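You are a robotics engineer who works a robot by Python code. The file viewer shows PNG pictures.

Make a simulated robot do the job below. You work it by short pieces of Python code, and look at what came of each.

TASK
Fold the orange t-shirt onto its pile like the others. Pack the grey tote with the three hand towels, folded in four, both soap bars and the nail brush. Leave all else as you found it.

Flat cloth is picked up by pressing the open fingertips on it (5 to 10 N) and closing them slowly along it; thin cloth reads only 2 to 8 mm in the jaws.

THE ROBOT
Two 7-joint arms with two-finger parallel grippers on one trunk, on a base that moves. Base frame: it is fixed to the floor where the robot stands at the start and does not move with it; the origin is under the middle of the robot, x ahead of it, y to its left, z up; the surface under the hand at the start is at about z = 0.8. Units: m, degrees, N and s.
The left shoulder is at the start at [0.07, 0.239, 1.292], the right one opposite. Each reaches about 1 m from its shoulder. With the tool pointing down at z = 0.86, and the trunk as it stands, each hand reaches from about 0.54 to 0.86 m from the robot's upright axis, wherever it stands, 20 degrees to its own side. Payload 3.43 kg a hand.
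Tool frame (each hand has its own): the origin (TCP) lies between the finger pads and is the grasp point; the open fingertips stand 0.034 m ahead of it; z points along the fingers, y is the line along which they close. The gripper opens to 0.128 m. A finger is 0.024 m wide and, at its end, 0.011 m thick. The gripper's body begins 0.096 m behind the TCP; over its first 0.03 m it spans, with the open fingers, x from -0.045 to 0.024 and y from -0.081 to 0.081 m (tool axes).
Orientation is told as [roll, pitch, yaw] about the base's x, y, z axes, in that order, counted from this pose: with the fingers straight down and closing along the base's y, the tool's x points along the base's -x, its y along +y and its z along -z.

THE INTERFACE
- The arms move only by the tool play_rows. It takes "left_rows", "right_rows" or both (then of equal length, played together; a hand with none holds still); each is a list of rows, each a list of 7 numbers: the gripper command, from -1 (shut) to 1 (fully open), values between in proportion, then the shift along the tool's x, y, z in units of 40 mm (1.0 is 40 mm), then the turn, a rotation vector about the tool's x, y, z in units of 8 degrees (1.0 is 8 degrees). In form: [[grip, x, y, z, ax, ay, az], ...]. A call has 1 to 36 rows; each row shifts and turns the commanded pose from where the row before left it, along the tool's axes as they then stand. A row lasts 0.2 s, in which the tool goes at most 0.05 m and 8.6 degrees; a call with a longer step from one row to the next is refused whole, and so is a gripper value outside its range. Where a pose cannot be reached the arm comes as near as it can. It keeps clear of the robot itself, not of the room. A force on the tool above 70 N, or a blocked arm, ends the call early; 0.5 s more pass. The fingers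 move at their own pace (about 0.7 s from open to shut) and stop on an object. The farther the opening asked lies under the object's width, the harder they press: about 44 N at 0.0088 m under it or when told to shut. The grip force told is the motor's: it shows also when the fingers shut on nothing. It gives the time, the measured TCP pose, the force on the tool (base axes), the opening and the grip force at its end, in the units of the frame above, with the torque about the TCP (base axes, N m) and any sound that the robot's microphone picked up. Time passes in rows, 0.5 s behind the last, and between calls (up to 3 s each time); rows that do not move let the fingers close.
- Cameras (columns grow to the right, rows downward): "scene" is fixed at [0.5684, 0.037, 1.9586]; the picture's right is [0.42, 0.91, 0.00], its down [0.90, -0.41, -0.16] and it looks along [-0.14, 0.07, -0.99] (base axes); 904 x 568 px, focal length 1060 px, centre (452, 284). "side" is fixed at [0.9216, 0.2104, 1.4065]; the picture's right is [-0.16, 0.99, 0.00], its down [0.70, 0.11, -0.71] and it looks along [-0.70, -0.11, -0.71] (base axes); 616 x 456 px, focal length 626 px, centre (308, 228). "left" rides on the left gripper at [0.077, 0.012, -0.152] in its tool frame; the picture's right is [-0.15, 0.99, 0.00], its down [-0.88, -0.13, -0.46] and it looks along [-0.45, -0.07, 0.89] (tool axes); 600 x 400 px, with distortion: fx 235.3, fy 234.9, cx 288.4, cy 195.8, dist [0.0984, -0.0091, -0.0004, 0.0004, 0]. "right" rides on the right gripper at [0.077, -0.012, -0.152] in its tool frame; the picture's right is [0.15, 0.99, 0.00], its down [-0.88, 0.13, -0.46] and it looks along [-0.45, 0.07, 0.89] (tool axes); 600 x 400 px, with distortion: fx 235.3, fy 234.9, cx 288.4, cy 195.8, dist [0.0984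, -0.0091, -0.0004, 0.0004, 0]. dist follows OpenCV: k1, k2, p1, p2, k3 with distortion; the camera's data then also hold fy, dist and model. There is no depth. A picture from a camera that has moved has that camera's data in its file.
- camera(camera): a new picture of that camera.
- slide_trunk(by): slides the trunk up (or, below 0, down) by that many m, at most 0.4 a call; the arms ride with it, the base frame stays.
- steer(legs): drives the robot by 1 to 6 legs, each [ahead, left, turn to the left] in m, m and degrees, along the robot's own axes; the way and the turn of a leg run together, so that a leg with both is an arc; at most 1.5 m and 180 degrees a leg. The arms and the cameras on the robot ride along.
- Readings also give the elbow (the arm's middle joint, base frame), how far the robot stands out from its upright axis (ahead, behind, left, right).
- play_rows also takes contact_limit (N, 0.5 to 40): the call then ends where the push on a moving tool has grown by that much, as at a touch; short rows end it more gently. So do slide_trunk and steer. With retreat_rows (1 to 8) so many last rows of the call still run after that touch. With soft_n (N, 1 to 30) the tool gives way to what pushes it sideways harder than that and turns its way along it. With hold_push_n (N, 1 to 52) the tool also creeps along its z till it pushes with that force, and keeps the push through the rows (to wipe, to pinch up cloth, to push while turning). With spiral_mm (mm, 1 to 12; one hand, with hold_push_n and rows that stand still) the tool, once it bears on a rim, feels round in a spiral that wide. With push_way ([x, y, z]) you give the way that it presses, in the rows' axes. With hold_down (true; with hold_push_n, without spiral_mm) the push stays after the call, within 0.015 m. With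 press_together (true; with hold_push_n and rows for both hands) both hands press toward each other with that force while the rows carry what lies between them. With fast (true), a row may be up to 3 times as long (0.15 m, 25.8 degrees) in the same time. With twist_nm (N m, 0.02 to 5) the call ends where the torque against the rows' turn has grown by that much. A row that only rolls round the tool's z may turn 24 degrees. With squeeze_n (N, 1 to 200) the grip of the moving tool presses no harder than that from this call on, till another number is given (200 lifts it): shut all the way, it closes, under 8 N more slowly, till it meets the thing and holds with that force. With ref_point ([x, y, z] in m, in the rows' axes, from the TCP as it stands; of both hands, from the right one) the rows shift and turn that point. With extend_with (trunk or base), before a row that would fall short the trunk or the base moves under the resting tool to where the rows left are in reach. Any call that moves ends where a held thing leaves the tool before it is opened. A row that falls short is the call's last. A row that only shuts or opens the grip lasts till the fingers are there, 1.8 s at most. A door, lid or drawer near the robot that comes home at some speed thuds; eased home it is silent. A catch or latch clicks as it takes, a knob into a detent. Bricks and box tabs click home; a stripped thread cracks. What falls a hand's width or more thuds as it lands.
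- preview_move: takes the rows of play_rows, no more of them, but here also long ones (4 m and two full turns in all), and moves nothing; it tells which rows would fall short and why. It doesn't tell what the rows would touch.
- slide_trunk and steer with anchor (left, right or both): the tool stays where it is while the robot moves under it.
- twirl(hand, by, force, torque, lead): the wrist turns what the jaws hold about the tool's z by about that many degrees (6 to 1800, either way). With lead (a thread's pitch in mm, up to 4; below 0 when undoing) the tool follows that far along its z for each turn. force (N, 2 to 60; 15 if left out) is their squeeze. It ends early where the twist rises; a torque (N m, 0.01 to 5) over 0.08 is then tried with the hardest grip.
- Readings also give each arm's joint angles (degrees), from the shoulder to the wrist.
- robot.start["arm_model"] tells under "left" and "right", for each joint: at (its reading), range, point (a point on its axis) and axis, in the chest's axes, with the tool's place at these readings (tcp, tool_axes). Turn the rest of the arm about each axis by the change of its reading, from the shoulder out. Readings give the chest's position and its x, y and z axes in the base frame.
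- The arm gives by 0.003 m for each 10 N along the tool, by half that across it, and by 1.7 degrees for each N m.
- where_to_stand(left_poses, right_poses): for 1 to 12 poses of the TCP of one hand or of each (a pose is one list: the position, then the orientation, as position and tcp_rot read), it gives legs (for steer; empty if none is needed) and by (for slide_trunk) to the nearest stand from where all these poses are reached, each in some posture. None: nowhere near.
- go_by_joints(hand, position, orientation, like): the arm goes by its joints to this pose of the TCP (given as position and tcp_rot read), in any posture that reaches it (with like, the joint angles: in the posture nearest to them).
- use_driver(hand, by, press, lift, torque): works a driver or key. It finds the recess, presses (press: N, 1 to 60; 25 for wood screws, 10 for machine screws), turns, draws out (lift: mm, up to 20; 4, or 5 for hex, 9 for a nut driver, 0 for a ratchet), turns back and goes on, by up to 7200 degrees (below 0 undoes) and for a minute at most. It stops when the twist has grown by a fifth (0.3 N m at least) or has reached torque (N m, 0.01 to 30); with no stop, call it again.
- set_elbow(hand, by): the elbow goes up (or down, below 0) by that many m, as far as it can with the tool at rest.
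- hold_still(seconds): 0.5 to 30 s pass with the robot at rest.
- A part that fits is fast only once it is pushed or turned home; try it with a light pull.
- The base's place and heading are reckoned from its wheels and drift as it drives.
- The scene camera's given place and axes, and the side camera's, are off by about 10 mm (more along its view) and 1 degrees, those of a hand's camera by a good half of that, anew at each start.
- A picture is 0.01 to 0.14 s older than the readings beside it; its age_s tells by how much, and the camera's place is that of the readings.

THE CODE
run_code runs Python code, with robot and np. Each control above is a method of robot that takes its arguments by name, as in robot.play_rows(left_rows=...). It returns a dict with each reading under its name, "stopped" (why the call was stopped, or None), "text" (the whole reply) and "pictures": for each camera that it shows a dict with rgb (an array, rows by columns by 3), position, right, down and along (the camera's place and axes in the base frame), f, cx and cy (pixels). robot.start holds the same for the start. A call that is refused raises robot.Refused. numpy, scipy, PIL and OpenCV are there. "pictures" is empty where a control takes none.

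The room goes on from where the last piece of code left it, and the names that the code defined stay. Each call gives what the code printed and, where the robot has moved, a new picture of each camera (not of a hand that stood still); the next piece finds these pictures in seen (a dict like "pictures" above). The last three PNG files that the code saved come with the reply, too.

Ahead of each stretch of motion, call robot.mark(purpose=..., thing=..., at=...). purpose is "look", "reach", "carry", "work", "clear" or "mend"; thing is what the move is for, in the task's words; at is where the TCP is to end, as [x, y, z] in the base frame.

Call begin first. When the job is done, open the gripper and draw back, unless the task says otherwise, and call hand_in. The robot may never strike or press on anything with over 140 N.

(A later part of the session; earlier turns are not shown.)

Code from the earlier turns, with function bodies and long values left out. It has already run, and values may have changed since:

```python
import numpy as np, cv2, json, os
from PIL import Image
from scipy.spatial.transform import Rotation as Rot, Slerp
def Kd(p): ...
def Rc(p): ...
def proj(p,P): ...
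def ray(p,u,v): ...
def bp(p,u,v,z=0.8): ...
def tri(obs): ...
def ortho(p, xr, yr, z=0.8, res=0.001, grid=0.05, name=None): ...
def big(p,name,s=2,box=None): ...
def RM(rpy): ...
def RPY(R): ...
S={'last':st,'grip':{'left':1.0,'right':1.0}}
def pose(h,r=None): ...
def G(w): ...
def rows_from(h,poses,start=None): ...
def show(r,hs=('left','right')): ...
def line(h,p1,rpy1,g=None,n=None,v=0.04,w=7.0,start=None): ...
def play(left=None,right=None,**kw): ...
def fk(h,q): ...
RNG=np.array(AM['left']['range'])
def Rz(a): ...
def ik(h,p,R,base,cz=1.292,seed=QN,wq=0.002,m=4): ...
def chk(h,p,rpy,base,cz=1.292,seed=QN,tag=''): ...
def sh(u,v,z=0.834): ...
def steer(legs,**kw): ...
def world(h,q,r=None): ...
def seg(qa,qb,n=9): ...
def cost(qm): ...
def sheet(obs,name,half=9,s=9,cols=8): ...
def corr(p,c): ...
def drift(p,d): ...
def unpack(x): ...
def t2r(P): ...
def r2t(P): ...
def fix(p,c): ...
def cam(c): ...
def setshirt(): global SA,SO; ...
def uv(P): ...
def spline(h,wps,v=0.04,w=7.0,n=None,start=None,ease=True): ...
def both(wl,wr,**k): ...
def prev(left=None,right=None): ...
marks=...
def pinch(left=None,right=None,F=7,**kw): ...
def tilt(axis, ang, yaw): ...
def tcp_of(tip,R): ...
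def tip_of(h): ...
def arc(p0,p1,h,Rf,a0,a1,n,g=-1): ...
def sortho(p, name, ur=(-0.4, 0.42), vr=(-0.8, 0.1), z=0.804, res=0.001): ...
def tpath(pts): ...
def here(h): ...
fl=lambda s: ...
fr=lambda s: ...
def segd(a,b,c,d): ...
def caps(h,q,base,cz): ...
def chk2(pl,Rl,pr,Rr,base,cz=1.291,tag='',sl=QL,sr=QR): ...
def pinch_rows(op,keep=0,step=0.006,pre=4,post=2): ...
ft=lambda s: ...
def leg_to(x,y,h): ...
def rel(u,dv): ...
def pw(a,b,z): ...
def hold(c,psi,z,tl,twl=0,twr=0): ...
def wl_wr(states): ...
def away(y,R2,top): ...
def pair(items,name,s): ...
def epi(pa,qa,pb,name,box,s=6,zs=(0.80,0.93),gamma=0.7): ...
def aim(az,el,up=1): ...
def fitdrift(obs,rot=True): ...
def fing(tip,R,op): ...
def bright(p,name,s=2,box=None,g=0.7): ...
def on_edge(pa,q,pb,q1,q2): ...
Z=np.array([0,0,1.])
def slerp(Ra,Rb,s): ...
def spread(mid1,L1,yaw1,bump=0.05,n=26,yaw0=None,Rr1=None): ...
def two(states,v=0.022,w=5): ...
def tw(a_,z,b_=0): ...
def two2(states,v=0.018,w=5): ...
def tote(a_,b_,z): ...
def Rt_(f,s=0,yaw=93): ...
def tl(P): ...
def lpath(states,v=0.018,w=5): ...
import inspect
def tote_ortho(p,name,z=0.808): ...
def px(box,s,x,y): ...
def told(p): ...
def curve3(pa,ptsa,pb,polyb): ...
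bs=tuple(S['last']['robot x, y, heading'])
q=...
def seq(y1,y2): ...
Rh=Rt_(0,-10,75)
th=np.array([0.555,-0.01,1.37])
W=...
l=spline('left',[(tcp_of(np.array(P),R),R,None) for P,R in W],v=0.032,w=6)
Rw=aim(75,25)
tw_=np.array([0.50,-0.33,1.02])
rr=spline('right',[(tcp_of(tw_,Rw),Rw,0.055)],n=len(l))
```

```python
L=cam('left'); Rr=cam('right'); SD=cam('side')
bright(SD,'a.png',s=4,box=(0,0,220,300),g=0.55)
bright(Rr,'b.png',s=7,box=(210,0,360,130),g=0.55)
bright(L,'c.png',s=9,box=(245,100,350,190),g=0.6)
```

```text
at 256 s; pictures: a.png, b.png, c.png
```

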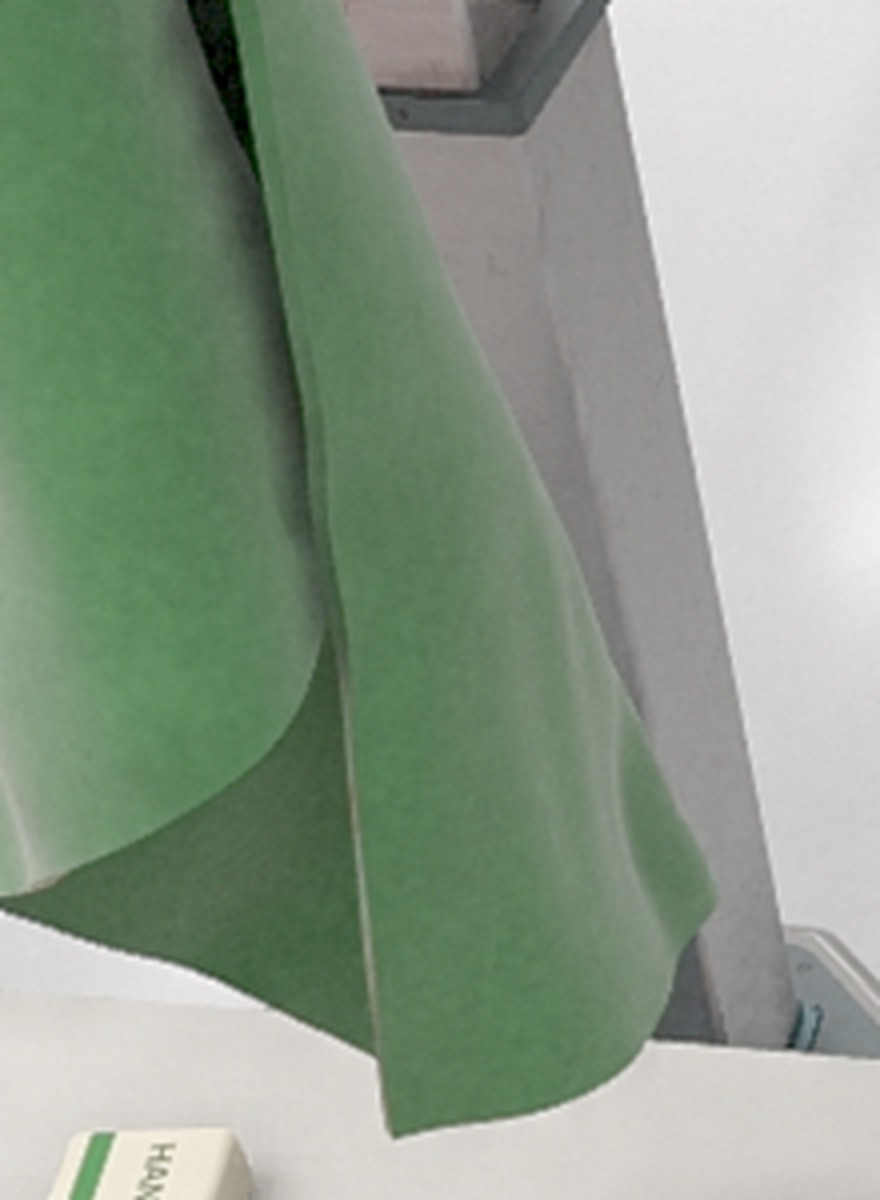

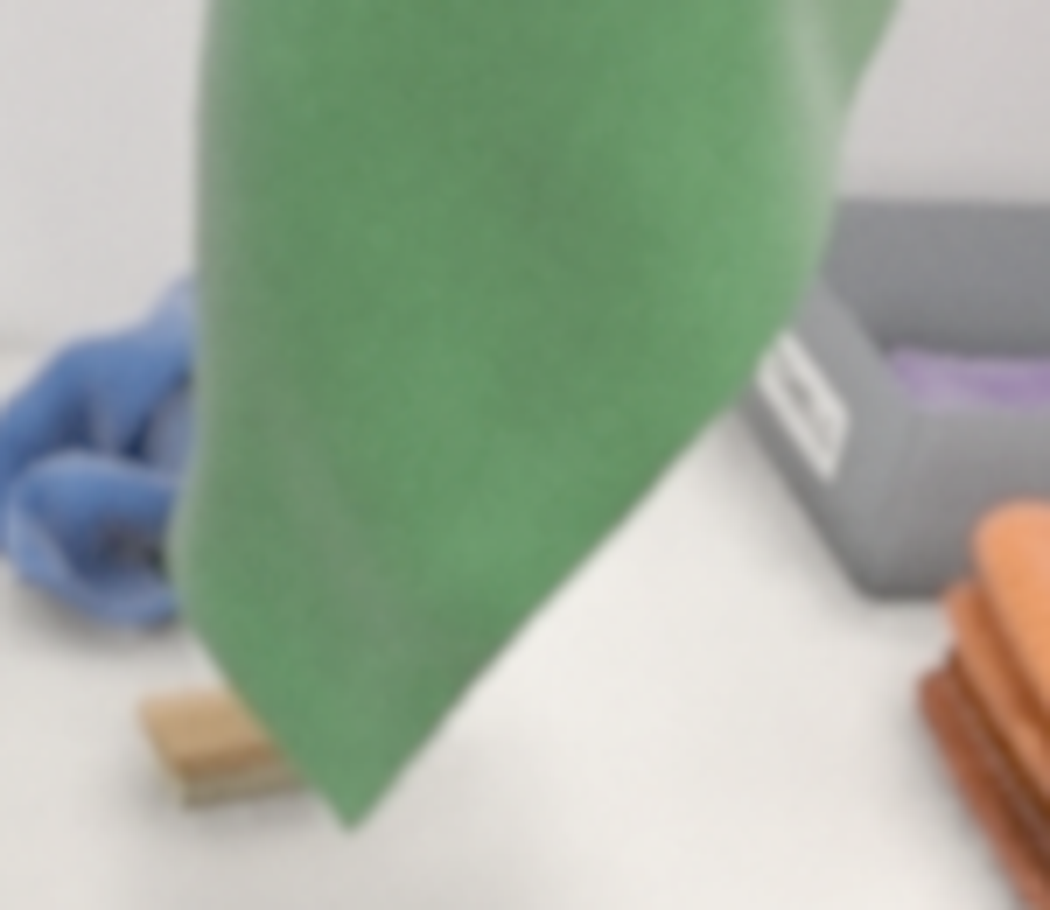

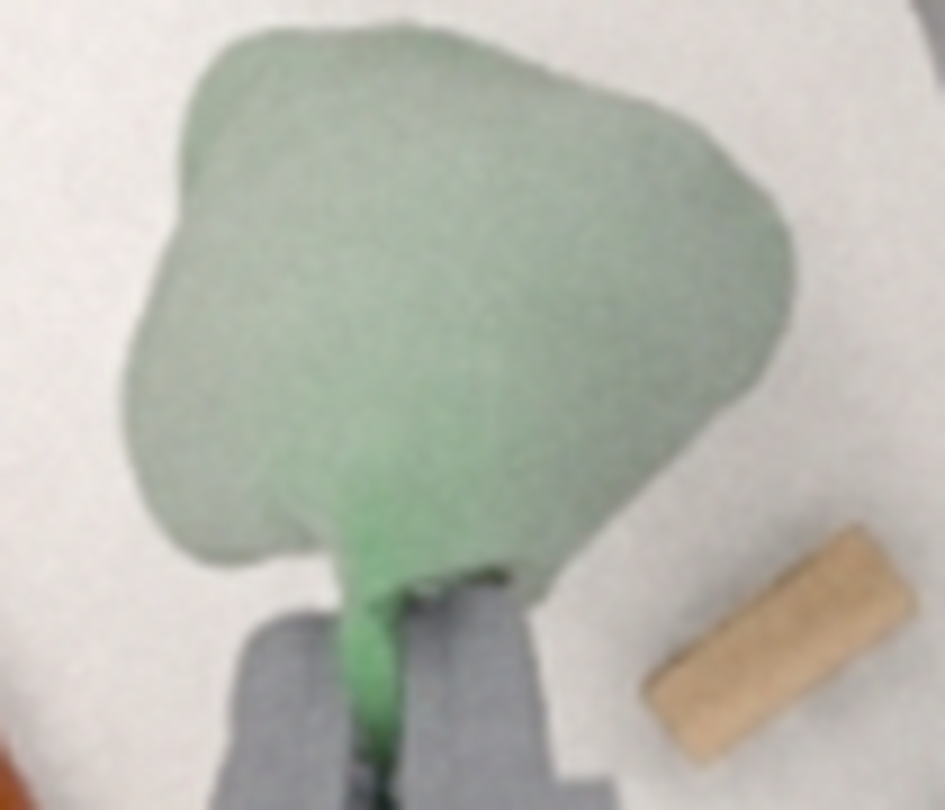

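```python
SD=cam('side'); Rr=cam('right'); bright(SD,'a.png',s=4,box=(0,0,220,300),g=0.55)
T=tip_of('left'); print(T)
def along(p,u,v,T,ds=(0.28,0.355,0.375,0.39,0.47)):
    o=np.array(p['position']); r=ray(p,u,v); t=np.linspace(0.1,1.0,2000); P=o+np.outer(t,r); d=np.linalg.norm(P-T,axis=1)
    for dd in ds:
        for i in np.where(np.diff(np.sign(d-dd)))[0]:
            print(dd,P[i].round(3),'r',round(np.hypot(*(P[i]-T)[:2]),3),'az',round(np.degrees(np.arctan2(P[i][1]-T[1],P[i][0]-T[0]))))
along(SD,100,284,T)
along(Rr,260,118,T,ds=(0.44,0.46,0.47,0.48))
```

```text
[ 0.557  -0.0109  1.3701]
0.355 [0.857 0.176 1.33 ] r 0.353 az 32
0.355 [0.627 0.002 1.023] r 0.072 az 11
0.375 [ 0.61  -0.011  0.999] r 0.053 az 0
0.39 [ 0.598 -0.02   0.982] r 0.042 az -13
0.47 [ 0.539 -0.065  0.904] r 0.057 az -109
0.44 [ 0.475 -0.354  1.107] r 0.353 az -103
0.44 [ 0.511 -0.124  0.947] r 0.122 az -112
0.46 [ 0.518 -0.08   0.917] r 0.08 az -120
0.47 [ 0.52  -0.062  0.904] r 0.063 az -126
0.48 [ 0.523 -0.045  0.893] r 0.048 az -135
at 260 s; pictures: a.png
```

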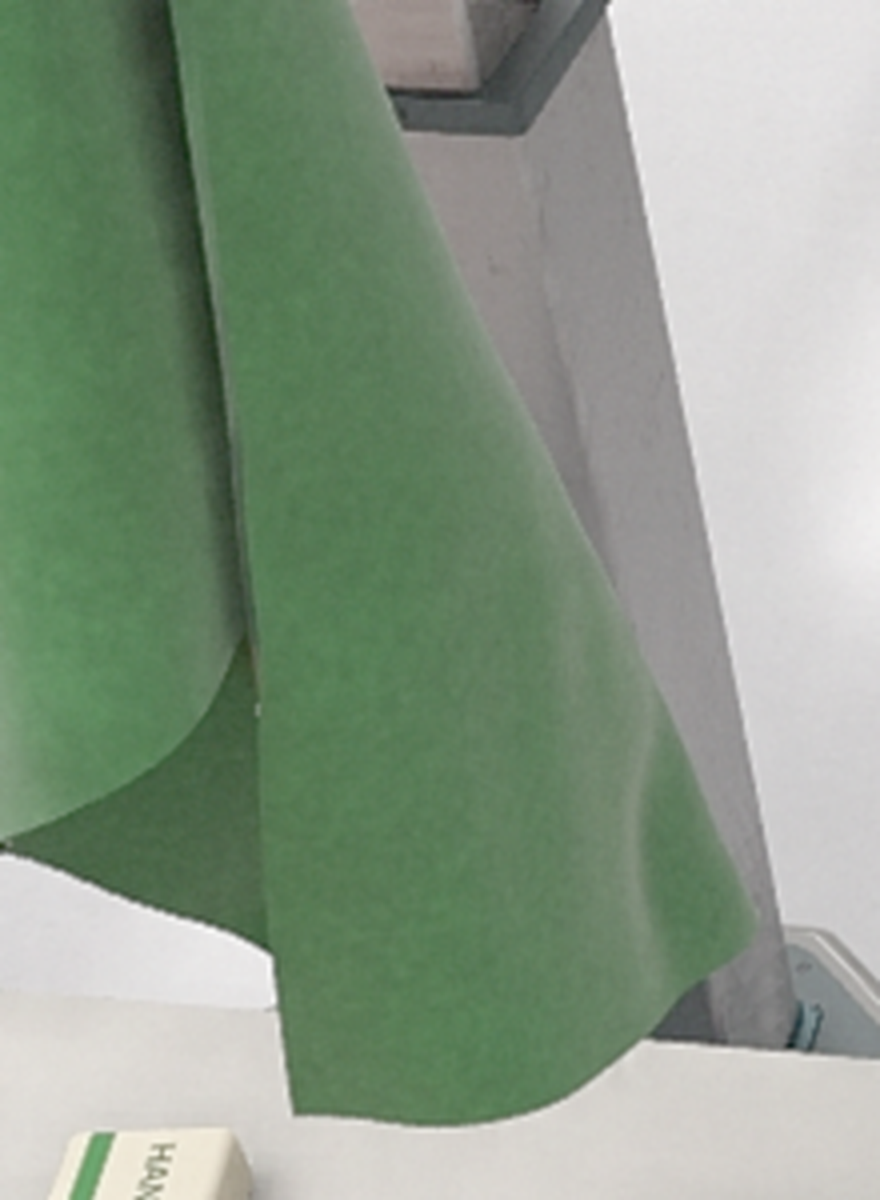

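```python
ims=[]
for i in range(3):
    r=robot.hold_still(seconds=1.0); S['last']=r
    SD=cam('side'); ims.append(np.clip(255*(SD['rgb'][0:300,0:220]/255.)**0.55,0,255).astype(np.uint8))
Image.fromarray(np.hstack(ims)).resize((1320,600),Image.BICUBIC).save('a.png')
Rr=cam('right'); bright(Rr,'b.png',s=7,box=(210,0,360,130),g=0.55)
```

```text
at 264 s; pictures: scene, side, a.png, b.png
```

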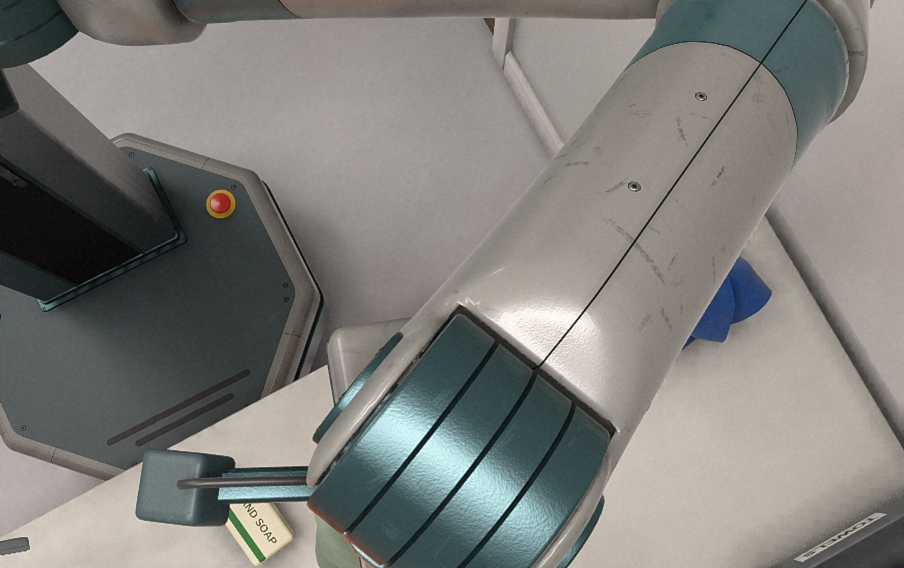

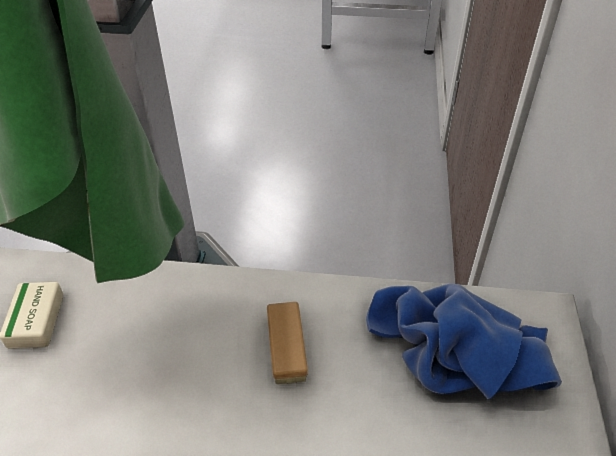

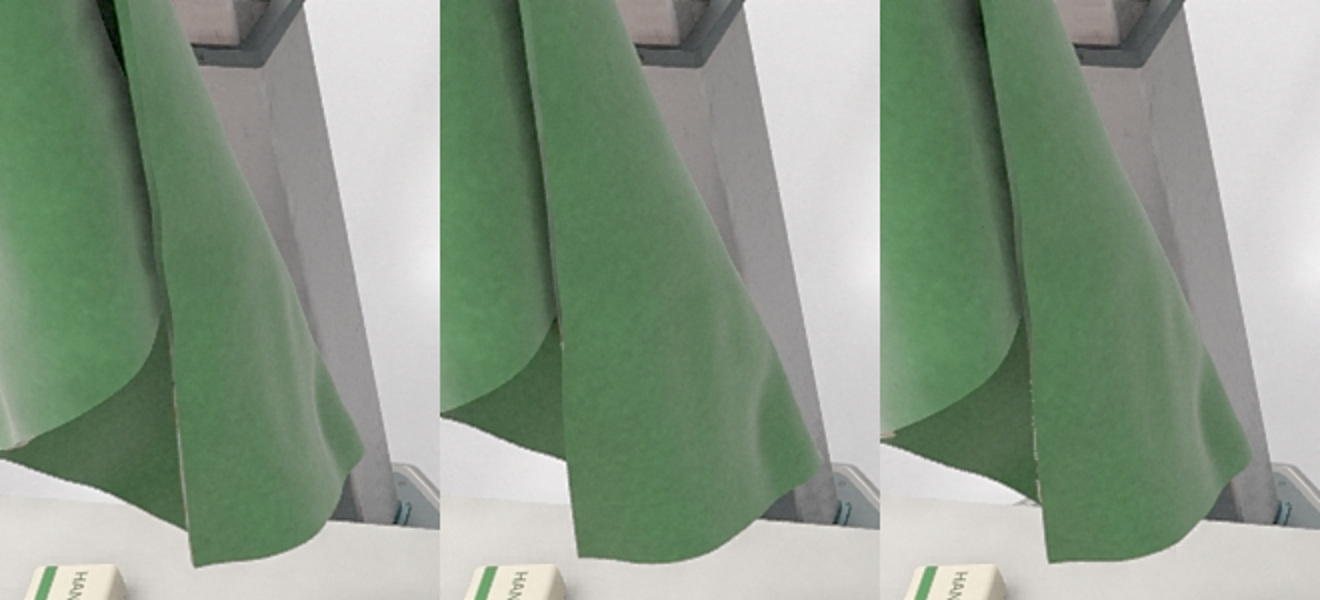

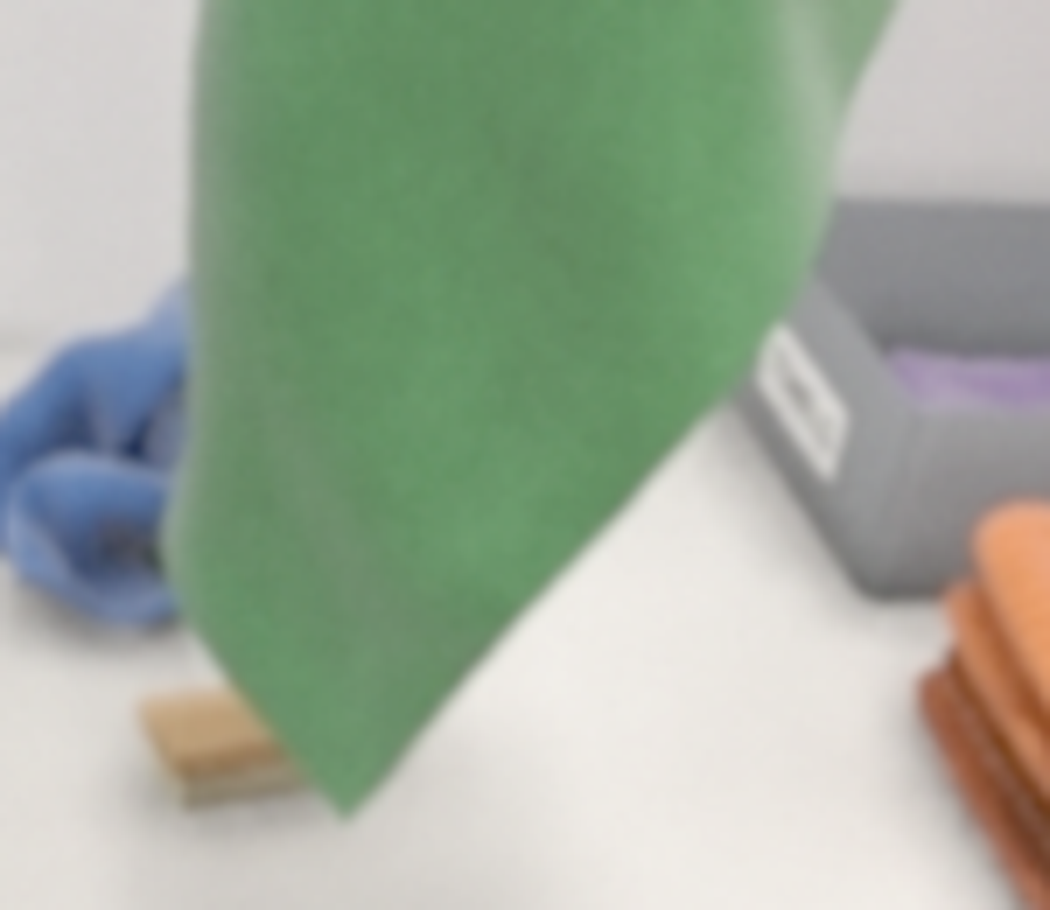

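```python
Rh2=Rz(-45)@Rh; Ra=aim(62,8); ta=np.array([0.545,-0.165,1.012])
robot.mark(purpose="reach", thing="green hand towel", at=[float(v) for v in tcp_of(ta,Ra)])
l=spline('left',[(tcp_of(th,Rh2),Rh2,None)],n=16)
rr=spline('right',[(tcp_of(ta,Ra),Ra,0.055)],n=16)
if prev(left=l,right=rr):
    r=play(left=l,right=rr); show(r,['left','right'])
    ims=[];im2=[];PP=[]
    for i in range(5):
        r=robot.hold_still(seconds=0.5); S['last']=r
        SD=cam('side'); Rr=cam('right'); PP.append((SD,Rr))
        ims.append(np.clip(255*(SD['rgb'][0:300,0:200]/255.)**0.55,0,255).astype(np.uint8)); im2.append(np.clip(255*(Rr['rgb'][0:300,200:400]/255.)**0.55,0,255).astype(np.uint8))
    Image.fromarray(np.vstack([np.hstack(ims),np.hstack(im2)])).resize((1500,900),Image.BICUBIC).save('a.png')
```

```text
every row is in reach
t 268.1 stopped: None base [0.1189, -0.3305, 2.6] chest z 1.391 out [0.54, 0.3, 0.66, 0.41]
  left [0.5582, -0.006, 1.4032] [-3.0, 9.5, 29.7] F [0.1, 0.2, -0.7] open 0.0027 gf 44.6 elb [0.394, 0.269, 1.503] q [114.8, 57.6, -81.5, 112.6, 124.9, -108.2, 91.5]
  right [0.529, -0.1947, 1.0168] [0.1, 82.0, -117.8] F [-0.4, 3.5, 4.8] open 0.0568 gf 0.0 elb [0.211, -0.66, 0.973] q [-2.1, 16.0, -45.1, 122.0, -149.3, 28.2, -19.6]
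at 271 s; pictures: scene, right, left, side, a.png
```

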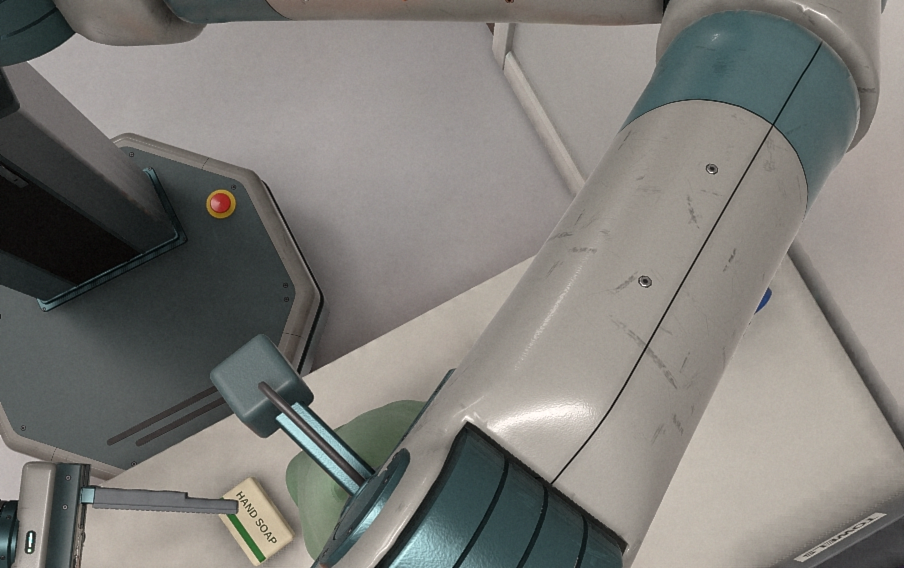

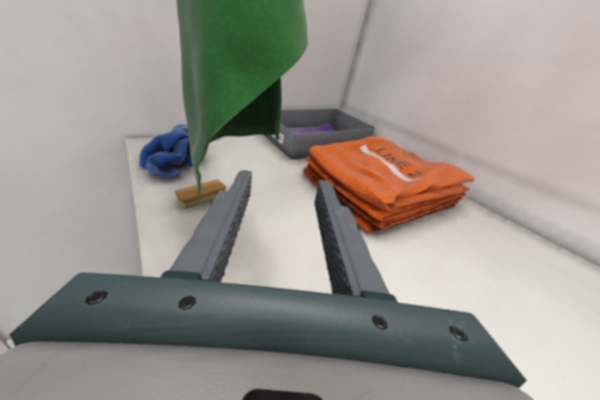

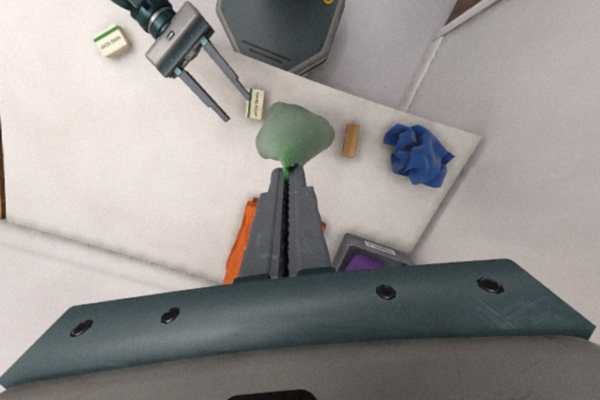

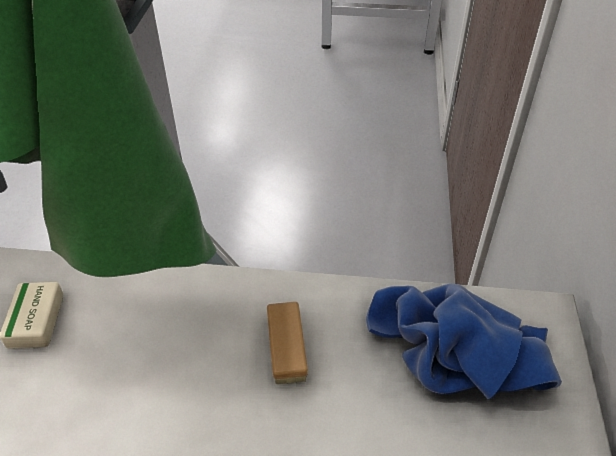

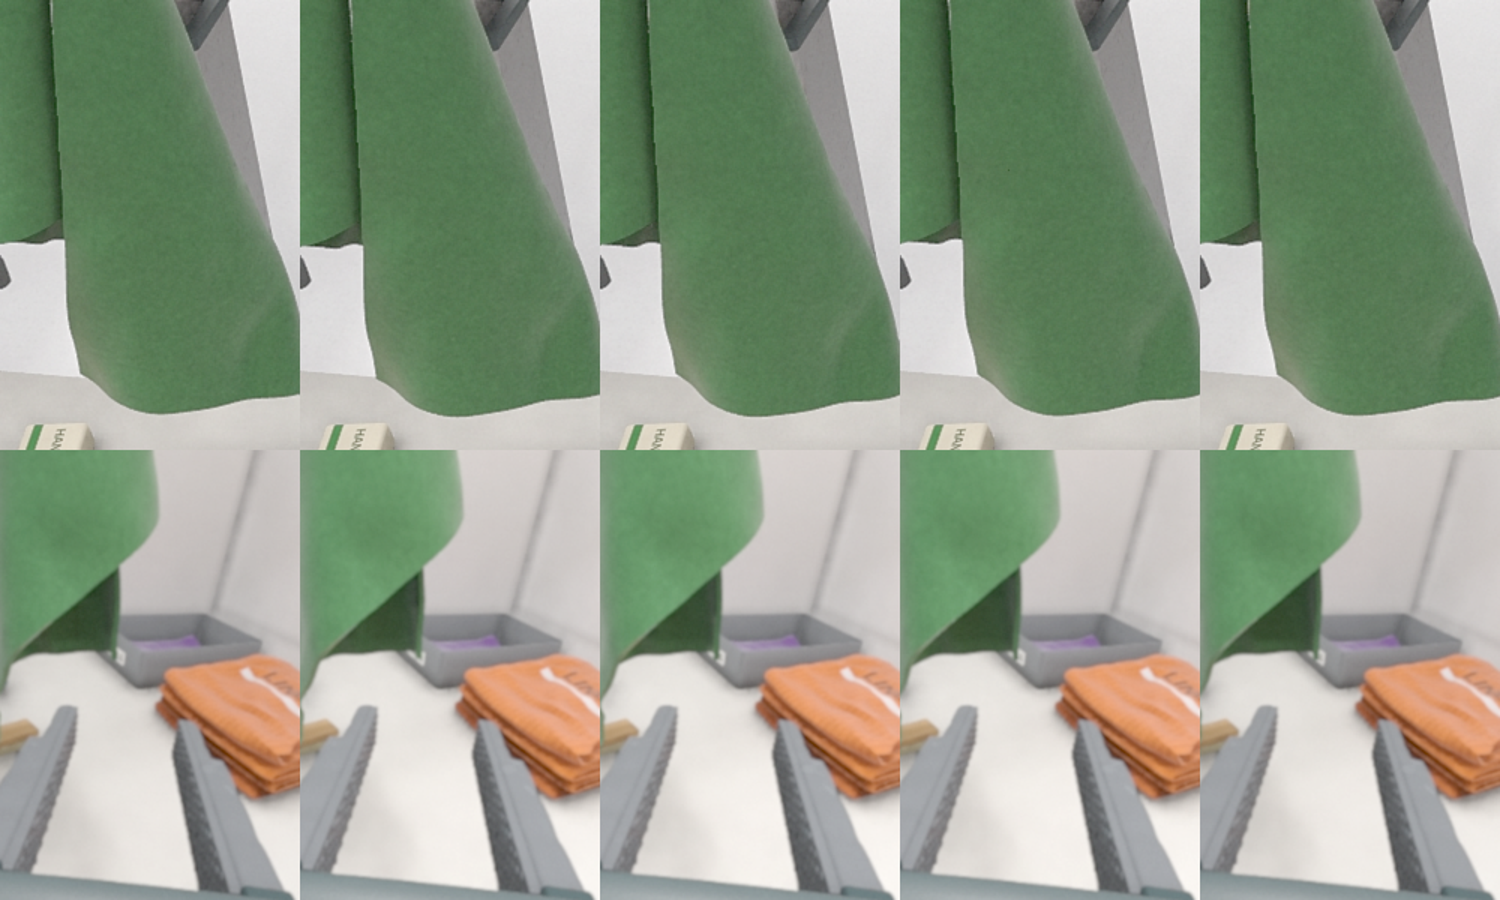

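```python
SD=cam('side'); Rr=cam('right')
bright(SD,'a.png',s=6,box=(0,130,170,300),g=0.5)
bright(Rr,'b.png',s=8,box=(180,30,320,170),g=0.5)
```

```text
at 271 s; pictures: a.png, b.png
```

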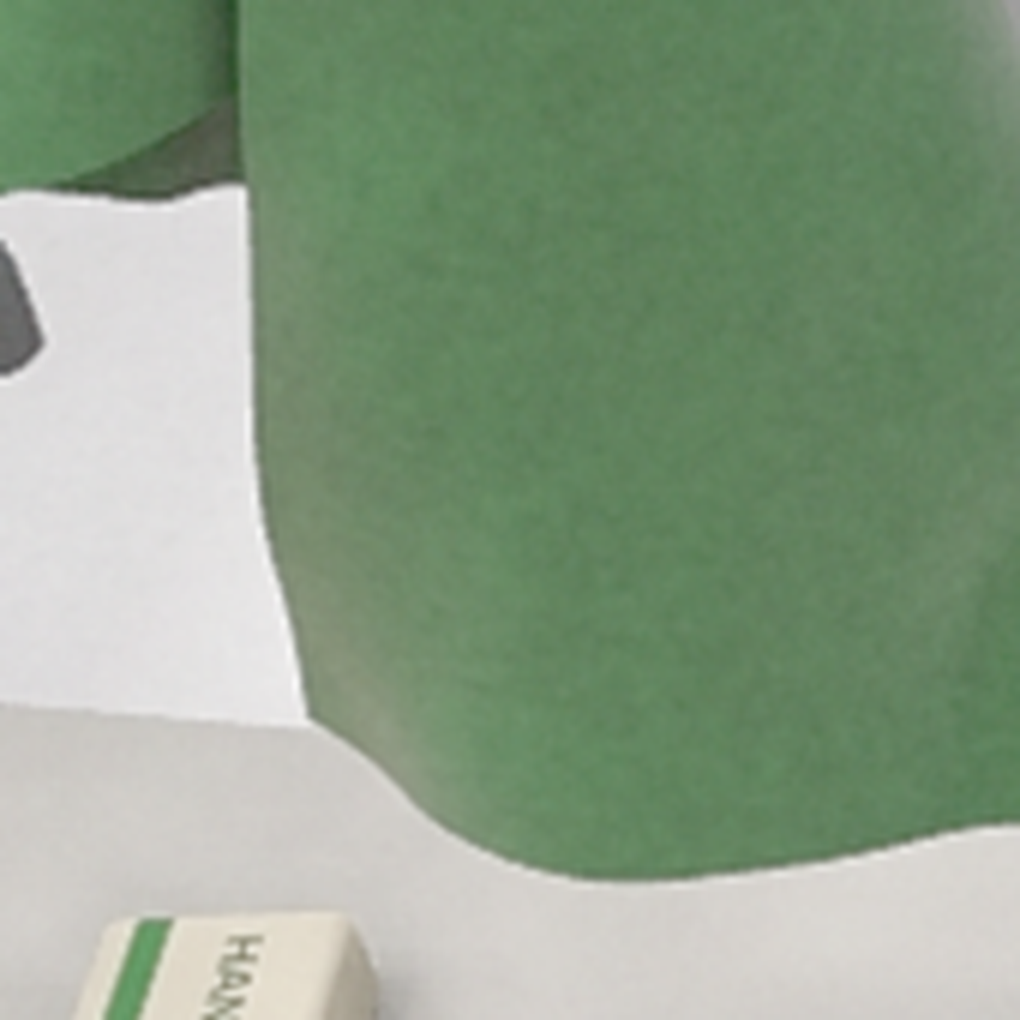

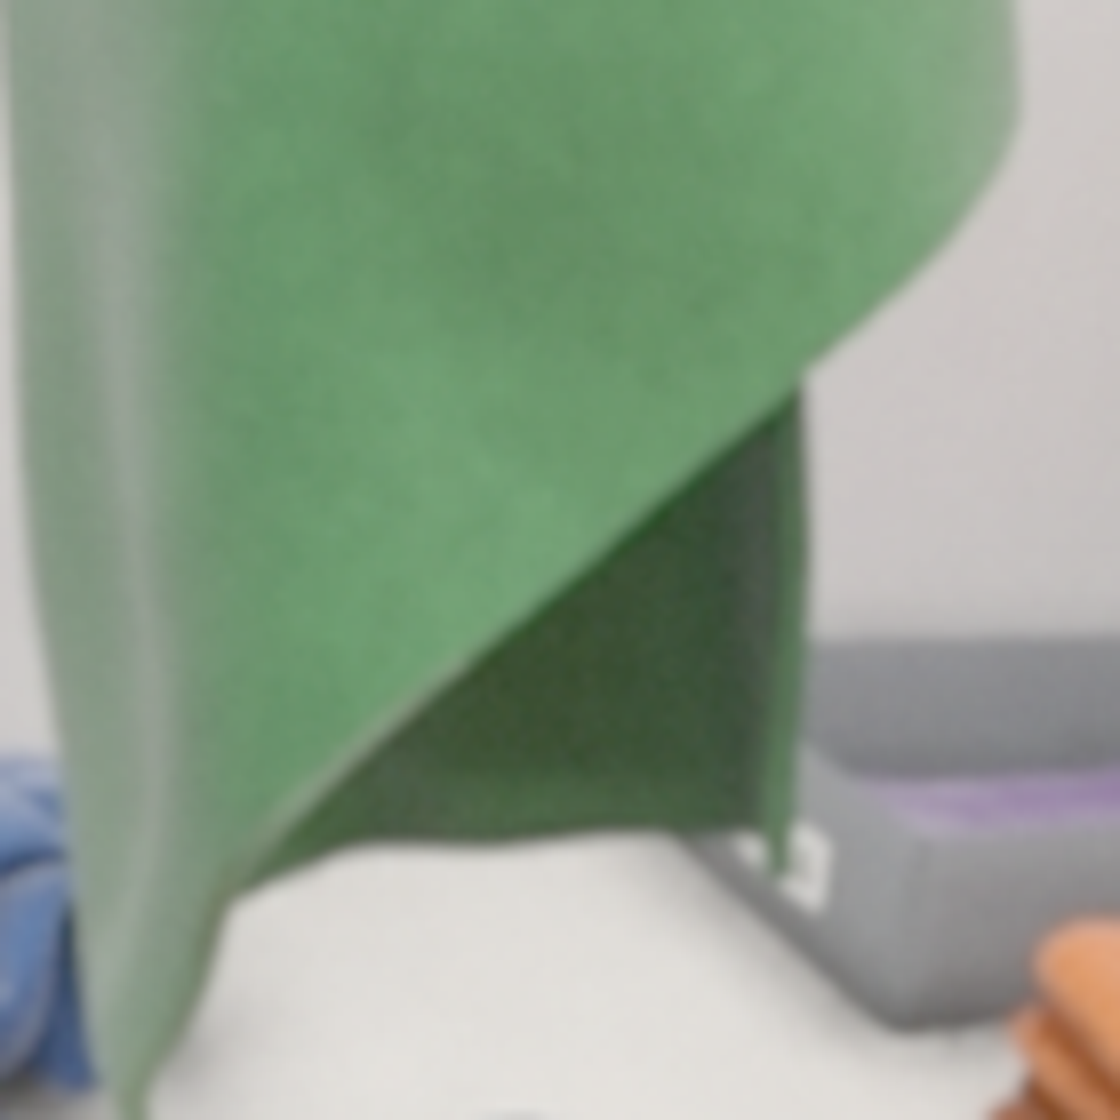

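```python
D,res=tri([(SD,*px((0,130),6,308,716)),(Rr,*px((180,30),8,778,875))]); T=tip_of('left'); print(D,res,np.linalg.norm(D-T))
# the lobe's lower edge
for q_ in [(800,380),(600,560),(400,720),(950,250)]:
    o=np.array(Rr['position']); rv=ray(Rr,*px((180,30),8,*q_)); t=np.linspace(0.15,0.35,200); P=o+np.outer(t,rv); i=np.argmin(abs(np.hypot(*(P-T)[:,:2].T)-0.075)); print(P[i].round(3))
zf=Ra[:,2]; tD=D+Z*0.009+zf*0.031
print(tD, [f.round(3) for f in fing(tD,Ra,0.05)])
q=dict(Rr); q['rgb']=np.clip(255*(Rr['rgb']/255.)**0.55,0,255).astype(np.uint8); marks(q,[D]+fing(tD,Ra,0.05),'a.png',s=2)
q=dict(SD); q['rgb']=np.clip(255*(SD['rgb']/255.)**0.55,0,255).astype(np.uint8); marks(q,[D]+fing(tD,Ra,0.05)+fing(tip_of('right'),Ra,0.0568),'b.png',s=2)
```

```text
[ 0.5874 -0.0617  1.0109] [0.0006348789636543493, 0.0006348789636543518] 0.36399162936632057
[ 0.571 -0.083  1.084]
[ 0.546 -0.085  1.063]
[ 0.523 -0.078  1.042]
[ 0.595 -0.073  1.098]
[ 0.6018 -0.0346  1.0156] [array([ 0.579, -0.024,  1.004]), array([ 0.623, -0.048,  1.004]), array([ 0.581, -0.021,  1.027]), array([ 0.625, -0.045,  1.027])]
at 271 s; pictures: a.png, b.png
```

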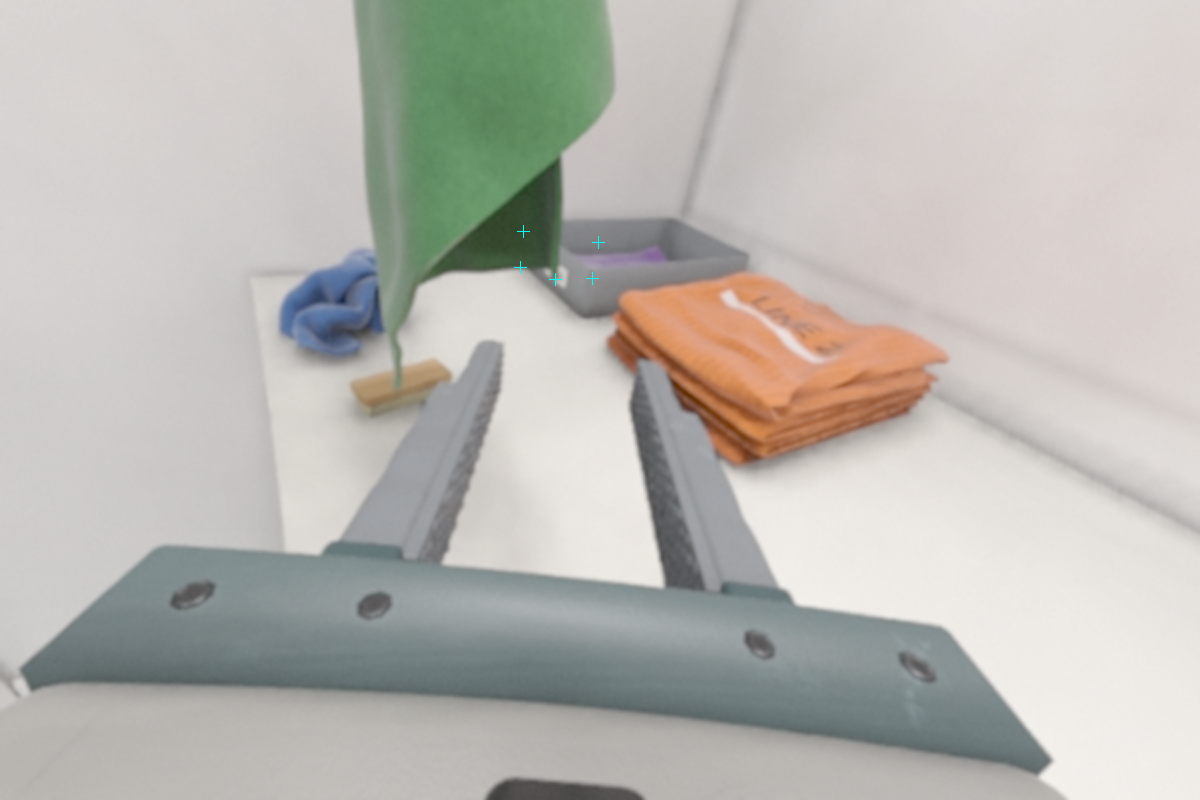

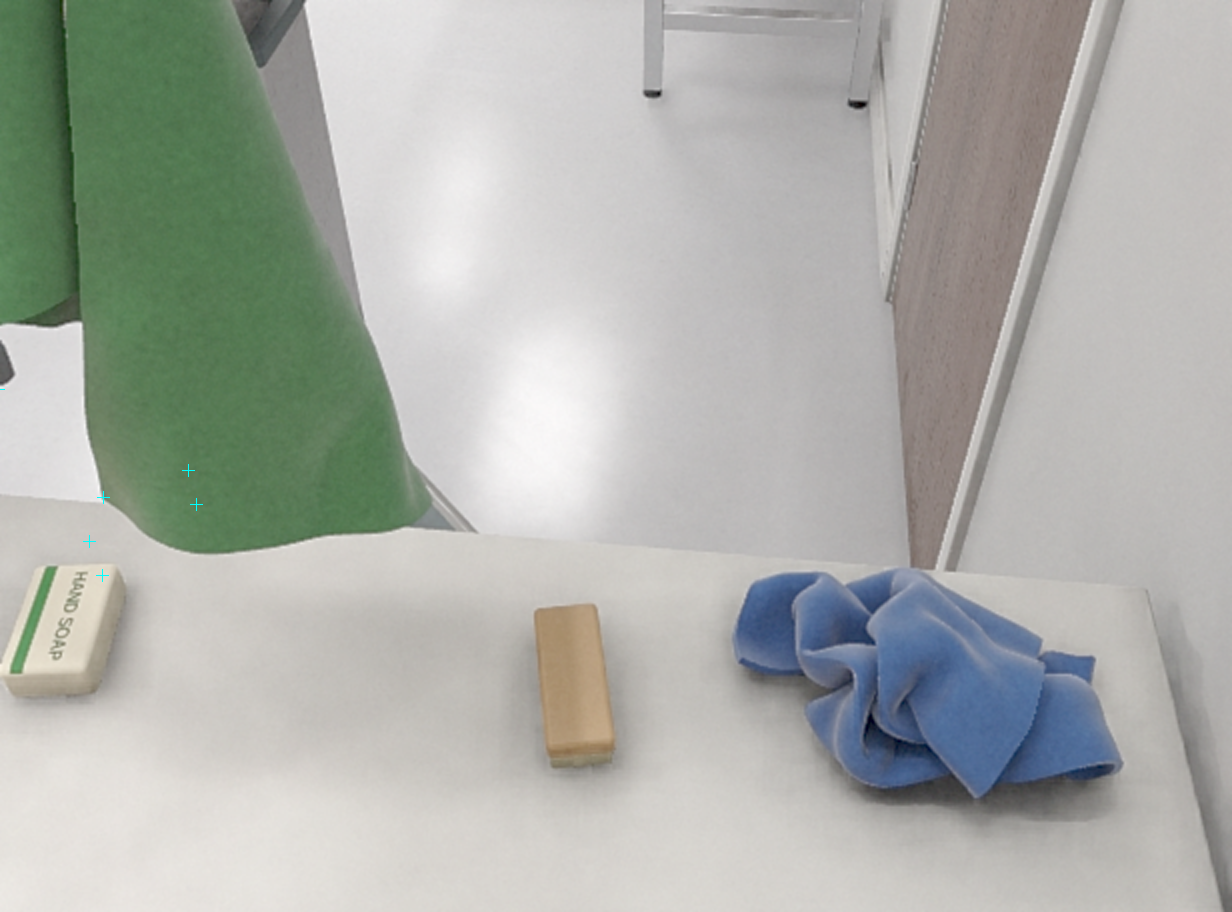

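```python
tD=D+Z*0.011+zf*0.031
robot.mark(purpose="reach", thing="green hand towel", at=[float(v) for v in tcp_of(tD,Ra)])
rr=tpath([here('right'),(tD-zf*0.07-Z*0.006,Ra,0.05,3),(tD-zf*0.025-Z*0.002,Ra,0.048,2),(tD,Ra,0.046,2),(tD,Ra,0.02,2),(tD,Ra,0,2)])
if prev(right=rr):
    r=play(right=rr); show(r,['left','right'])
    Rr=cam('right'); bright(Rr,'a.png',s=5,box=(180,60,400,260),g=0.5)
```

```text
every row is in reach
t 273.5 stopped: None base [0.1189, -0.3305, 2.6] chest z 1.3909 out [0.54, 0.3, 0.66, 0.3]
  left [0.5582, -0.0059, 1.4032] [-3.0, 9.5, 29.7] F [-0.1, 0.2, -0.3] open 0.0027 gf 44.2 elb [0.394, 0.268, 1.504] q [114.9, 57.5, -81.5, 112.6, 125.0, -108.2, 91.6]
  right [0.5849, -0.0645, 1.0225] [-0.5, 81.8, -118.4] F [-0.8, 3.5, 4.3] open 0.0028 gf 43.7 elb [0.255, -0.516, 0.968] q [4.6, -3.0, -45.1, 105.5, -152.1, 31.9, -25.1]
at 274 s; pictures: scene, right, side, a.png
```

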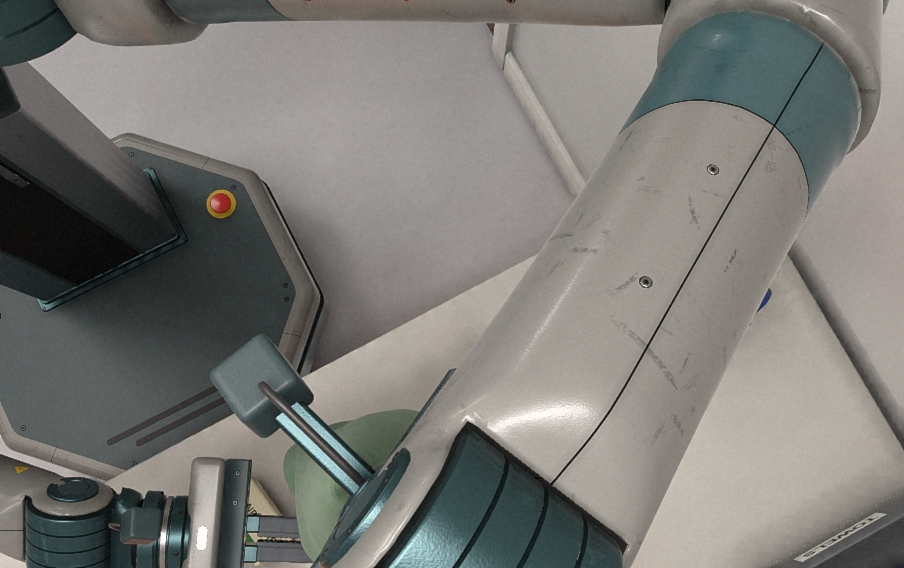

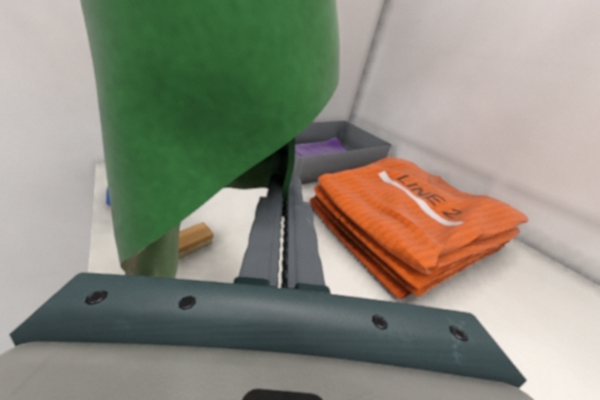

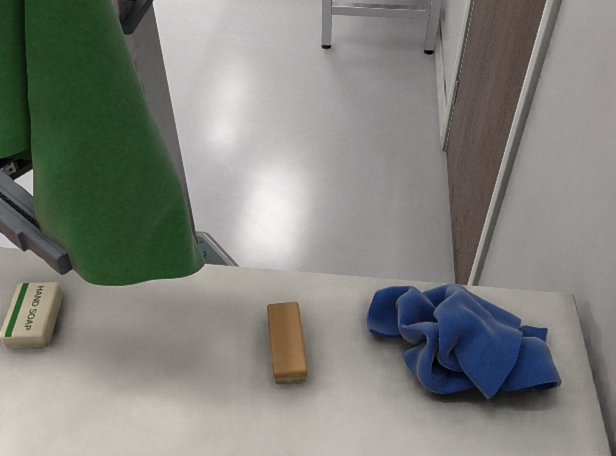

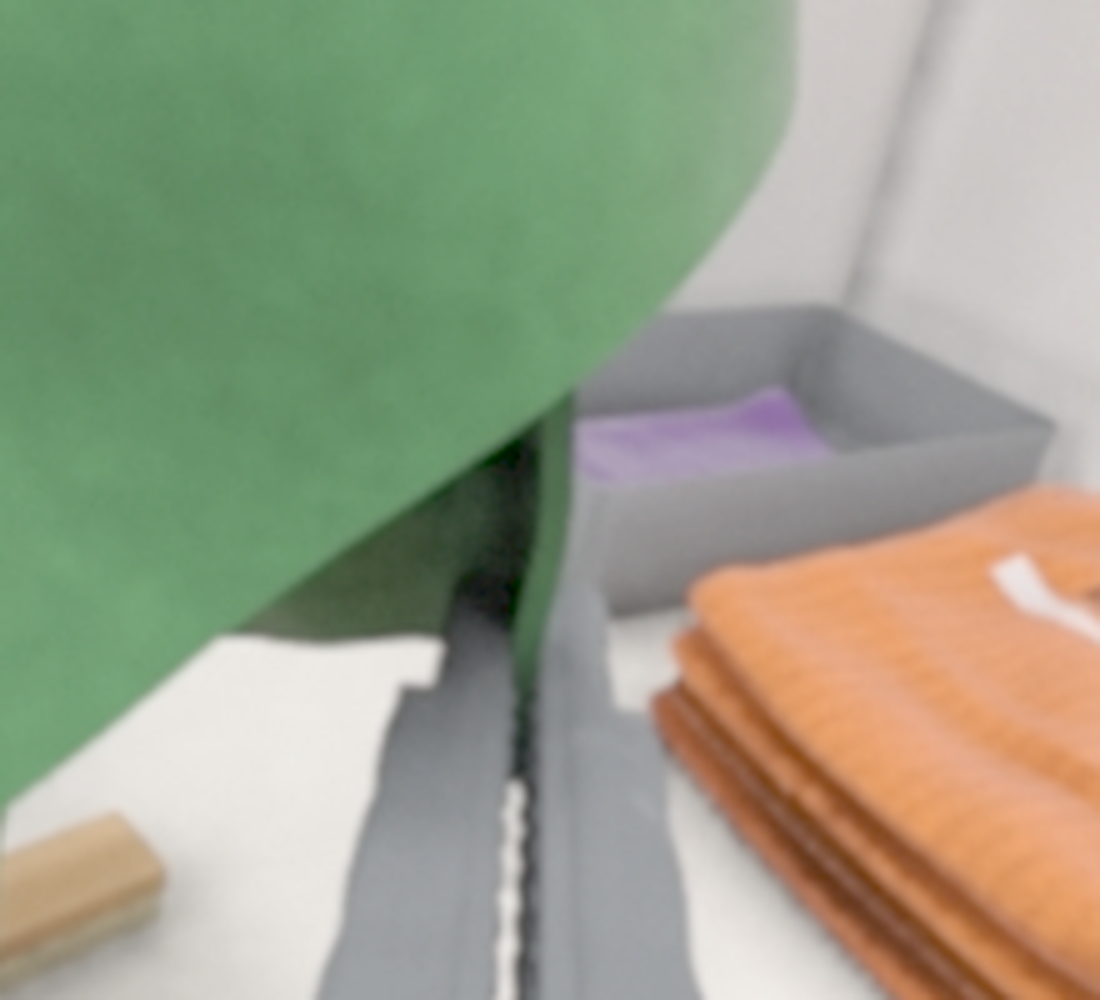

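```python
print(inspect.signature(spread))
l,rr=spread([0.635,-0.37,1.16],0.358,-226,n=34)
def steps(h,W):
    p,R=pose(h); m=0;a=0
    for w_ in W:
        m=max(m,np.linalg.norm(w_[0]-p)); a=max(a,np.degrees(Rot.from_matrix(w_[1]@R.T).magnitude())); p,R=w_[0],w_[1]
    return round(m,4),round(a,2)
print(steps('left',l),steps('right',rr))
robot.mark(purpose="work", thing="green hand towel", at=[float(v) for v in l[-1][0]])
if prev(left=l,right=rr):
    r=play(left=l,right=rr); show(r,['left','right'])
    L=cam('left'); Rr=cam('right'); bright(L,'a.png',s=2,g=0.55); bright(Rr,'b.png',s=2,g=0.55)
```

```text
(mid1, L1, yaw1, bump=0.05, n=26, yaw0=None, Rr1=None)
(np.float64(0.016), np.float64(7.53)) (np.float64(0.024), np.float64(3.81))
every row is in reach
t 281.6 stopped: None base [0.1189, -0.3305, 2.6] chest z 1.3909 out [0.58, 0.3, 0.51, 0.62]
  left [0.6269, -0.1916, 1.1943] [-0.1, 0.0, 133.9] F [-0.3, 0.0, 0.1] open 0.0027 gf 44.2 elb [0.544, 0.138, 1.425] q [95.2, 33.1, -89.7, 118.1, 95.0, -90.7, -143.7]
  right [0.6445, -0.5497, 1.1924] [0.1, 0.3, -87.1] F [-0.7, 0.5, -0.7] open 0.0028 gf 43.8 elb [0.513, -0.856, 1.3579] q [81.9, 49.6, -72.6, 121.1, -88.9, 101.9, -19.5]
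at 282 s; pictures: scene, right, left, side, a.png, b.png
```

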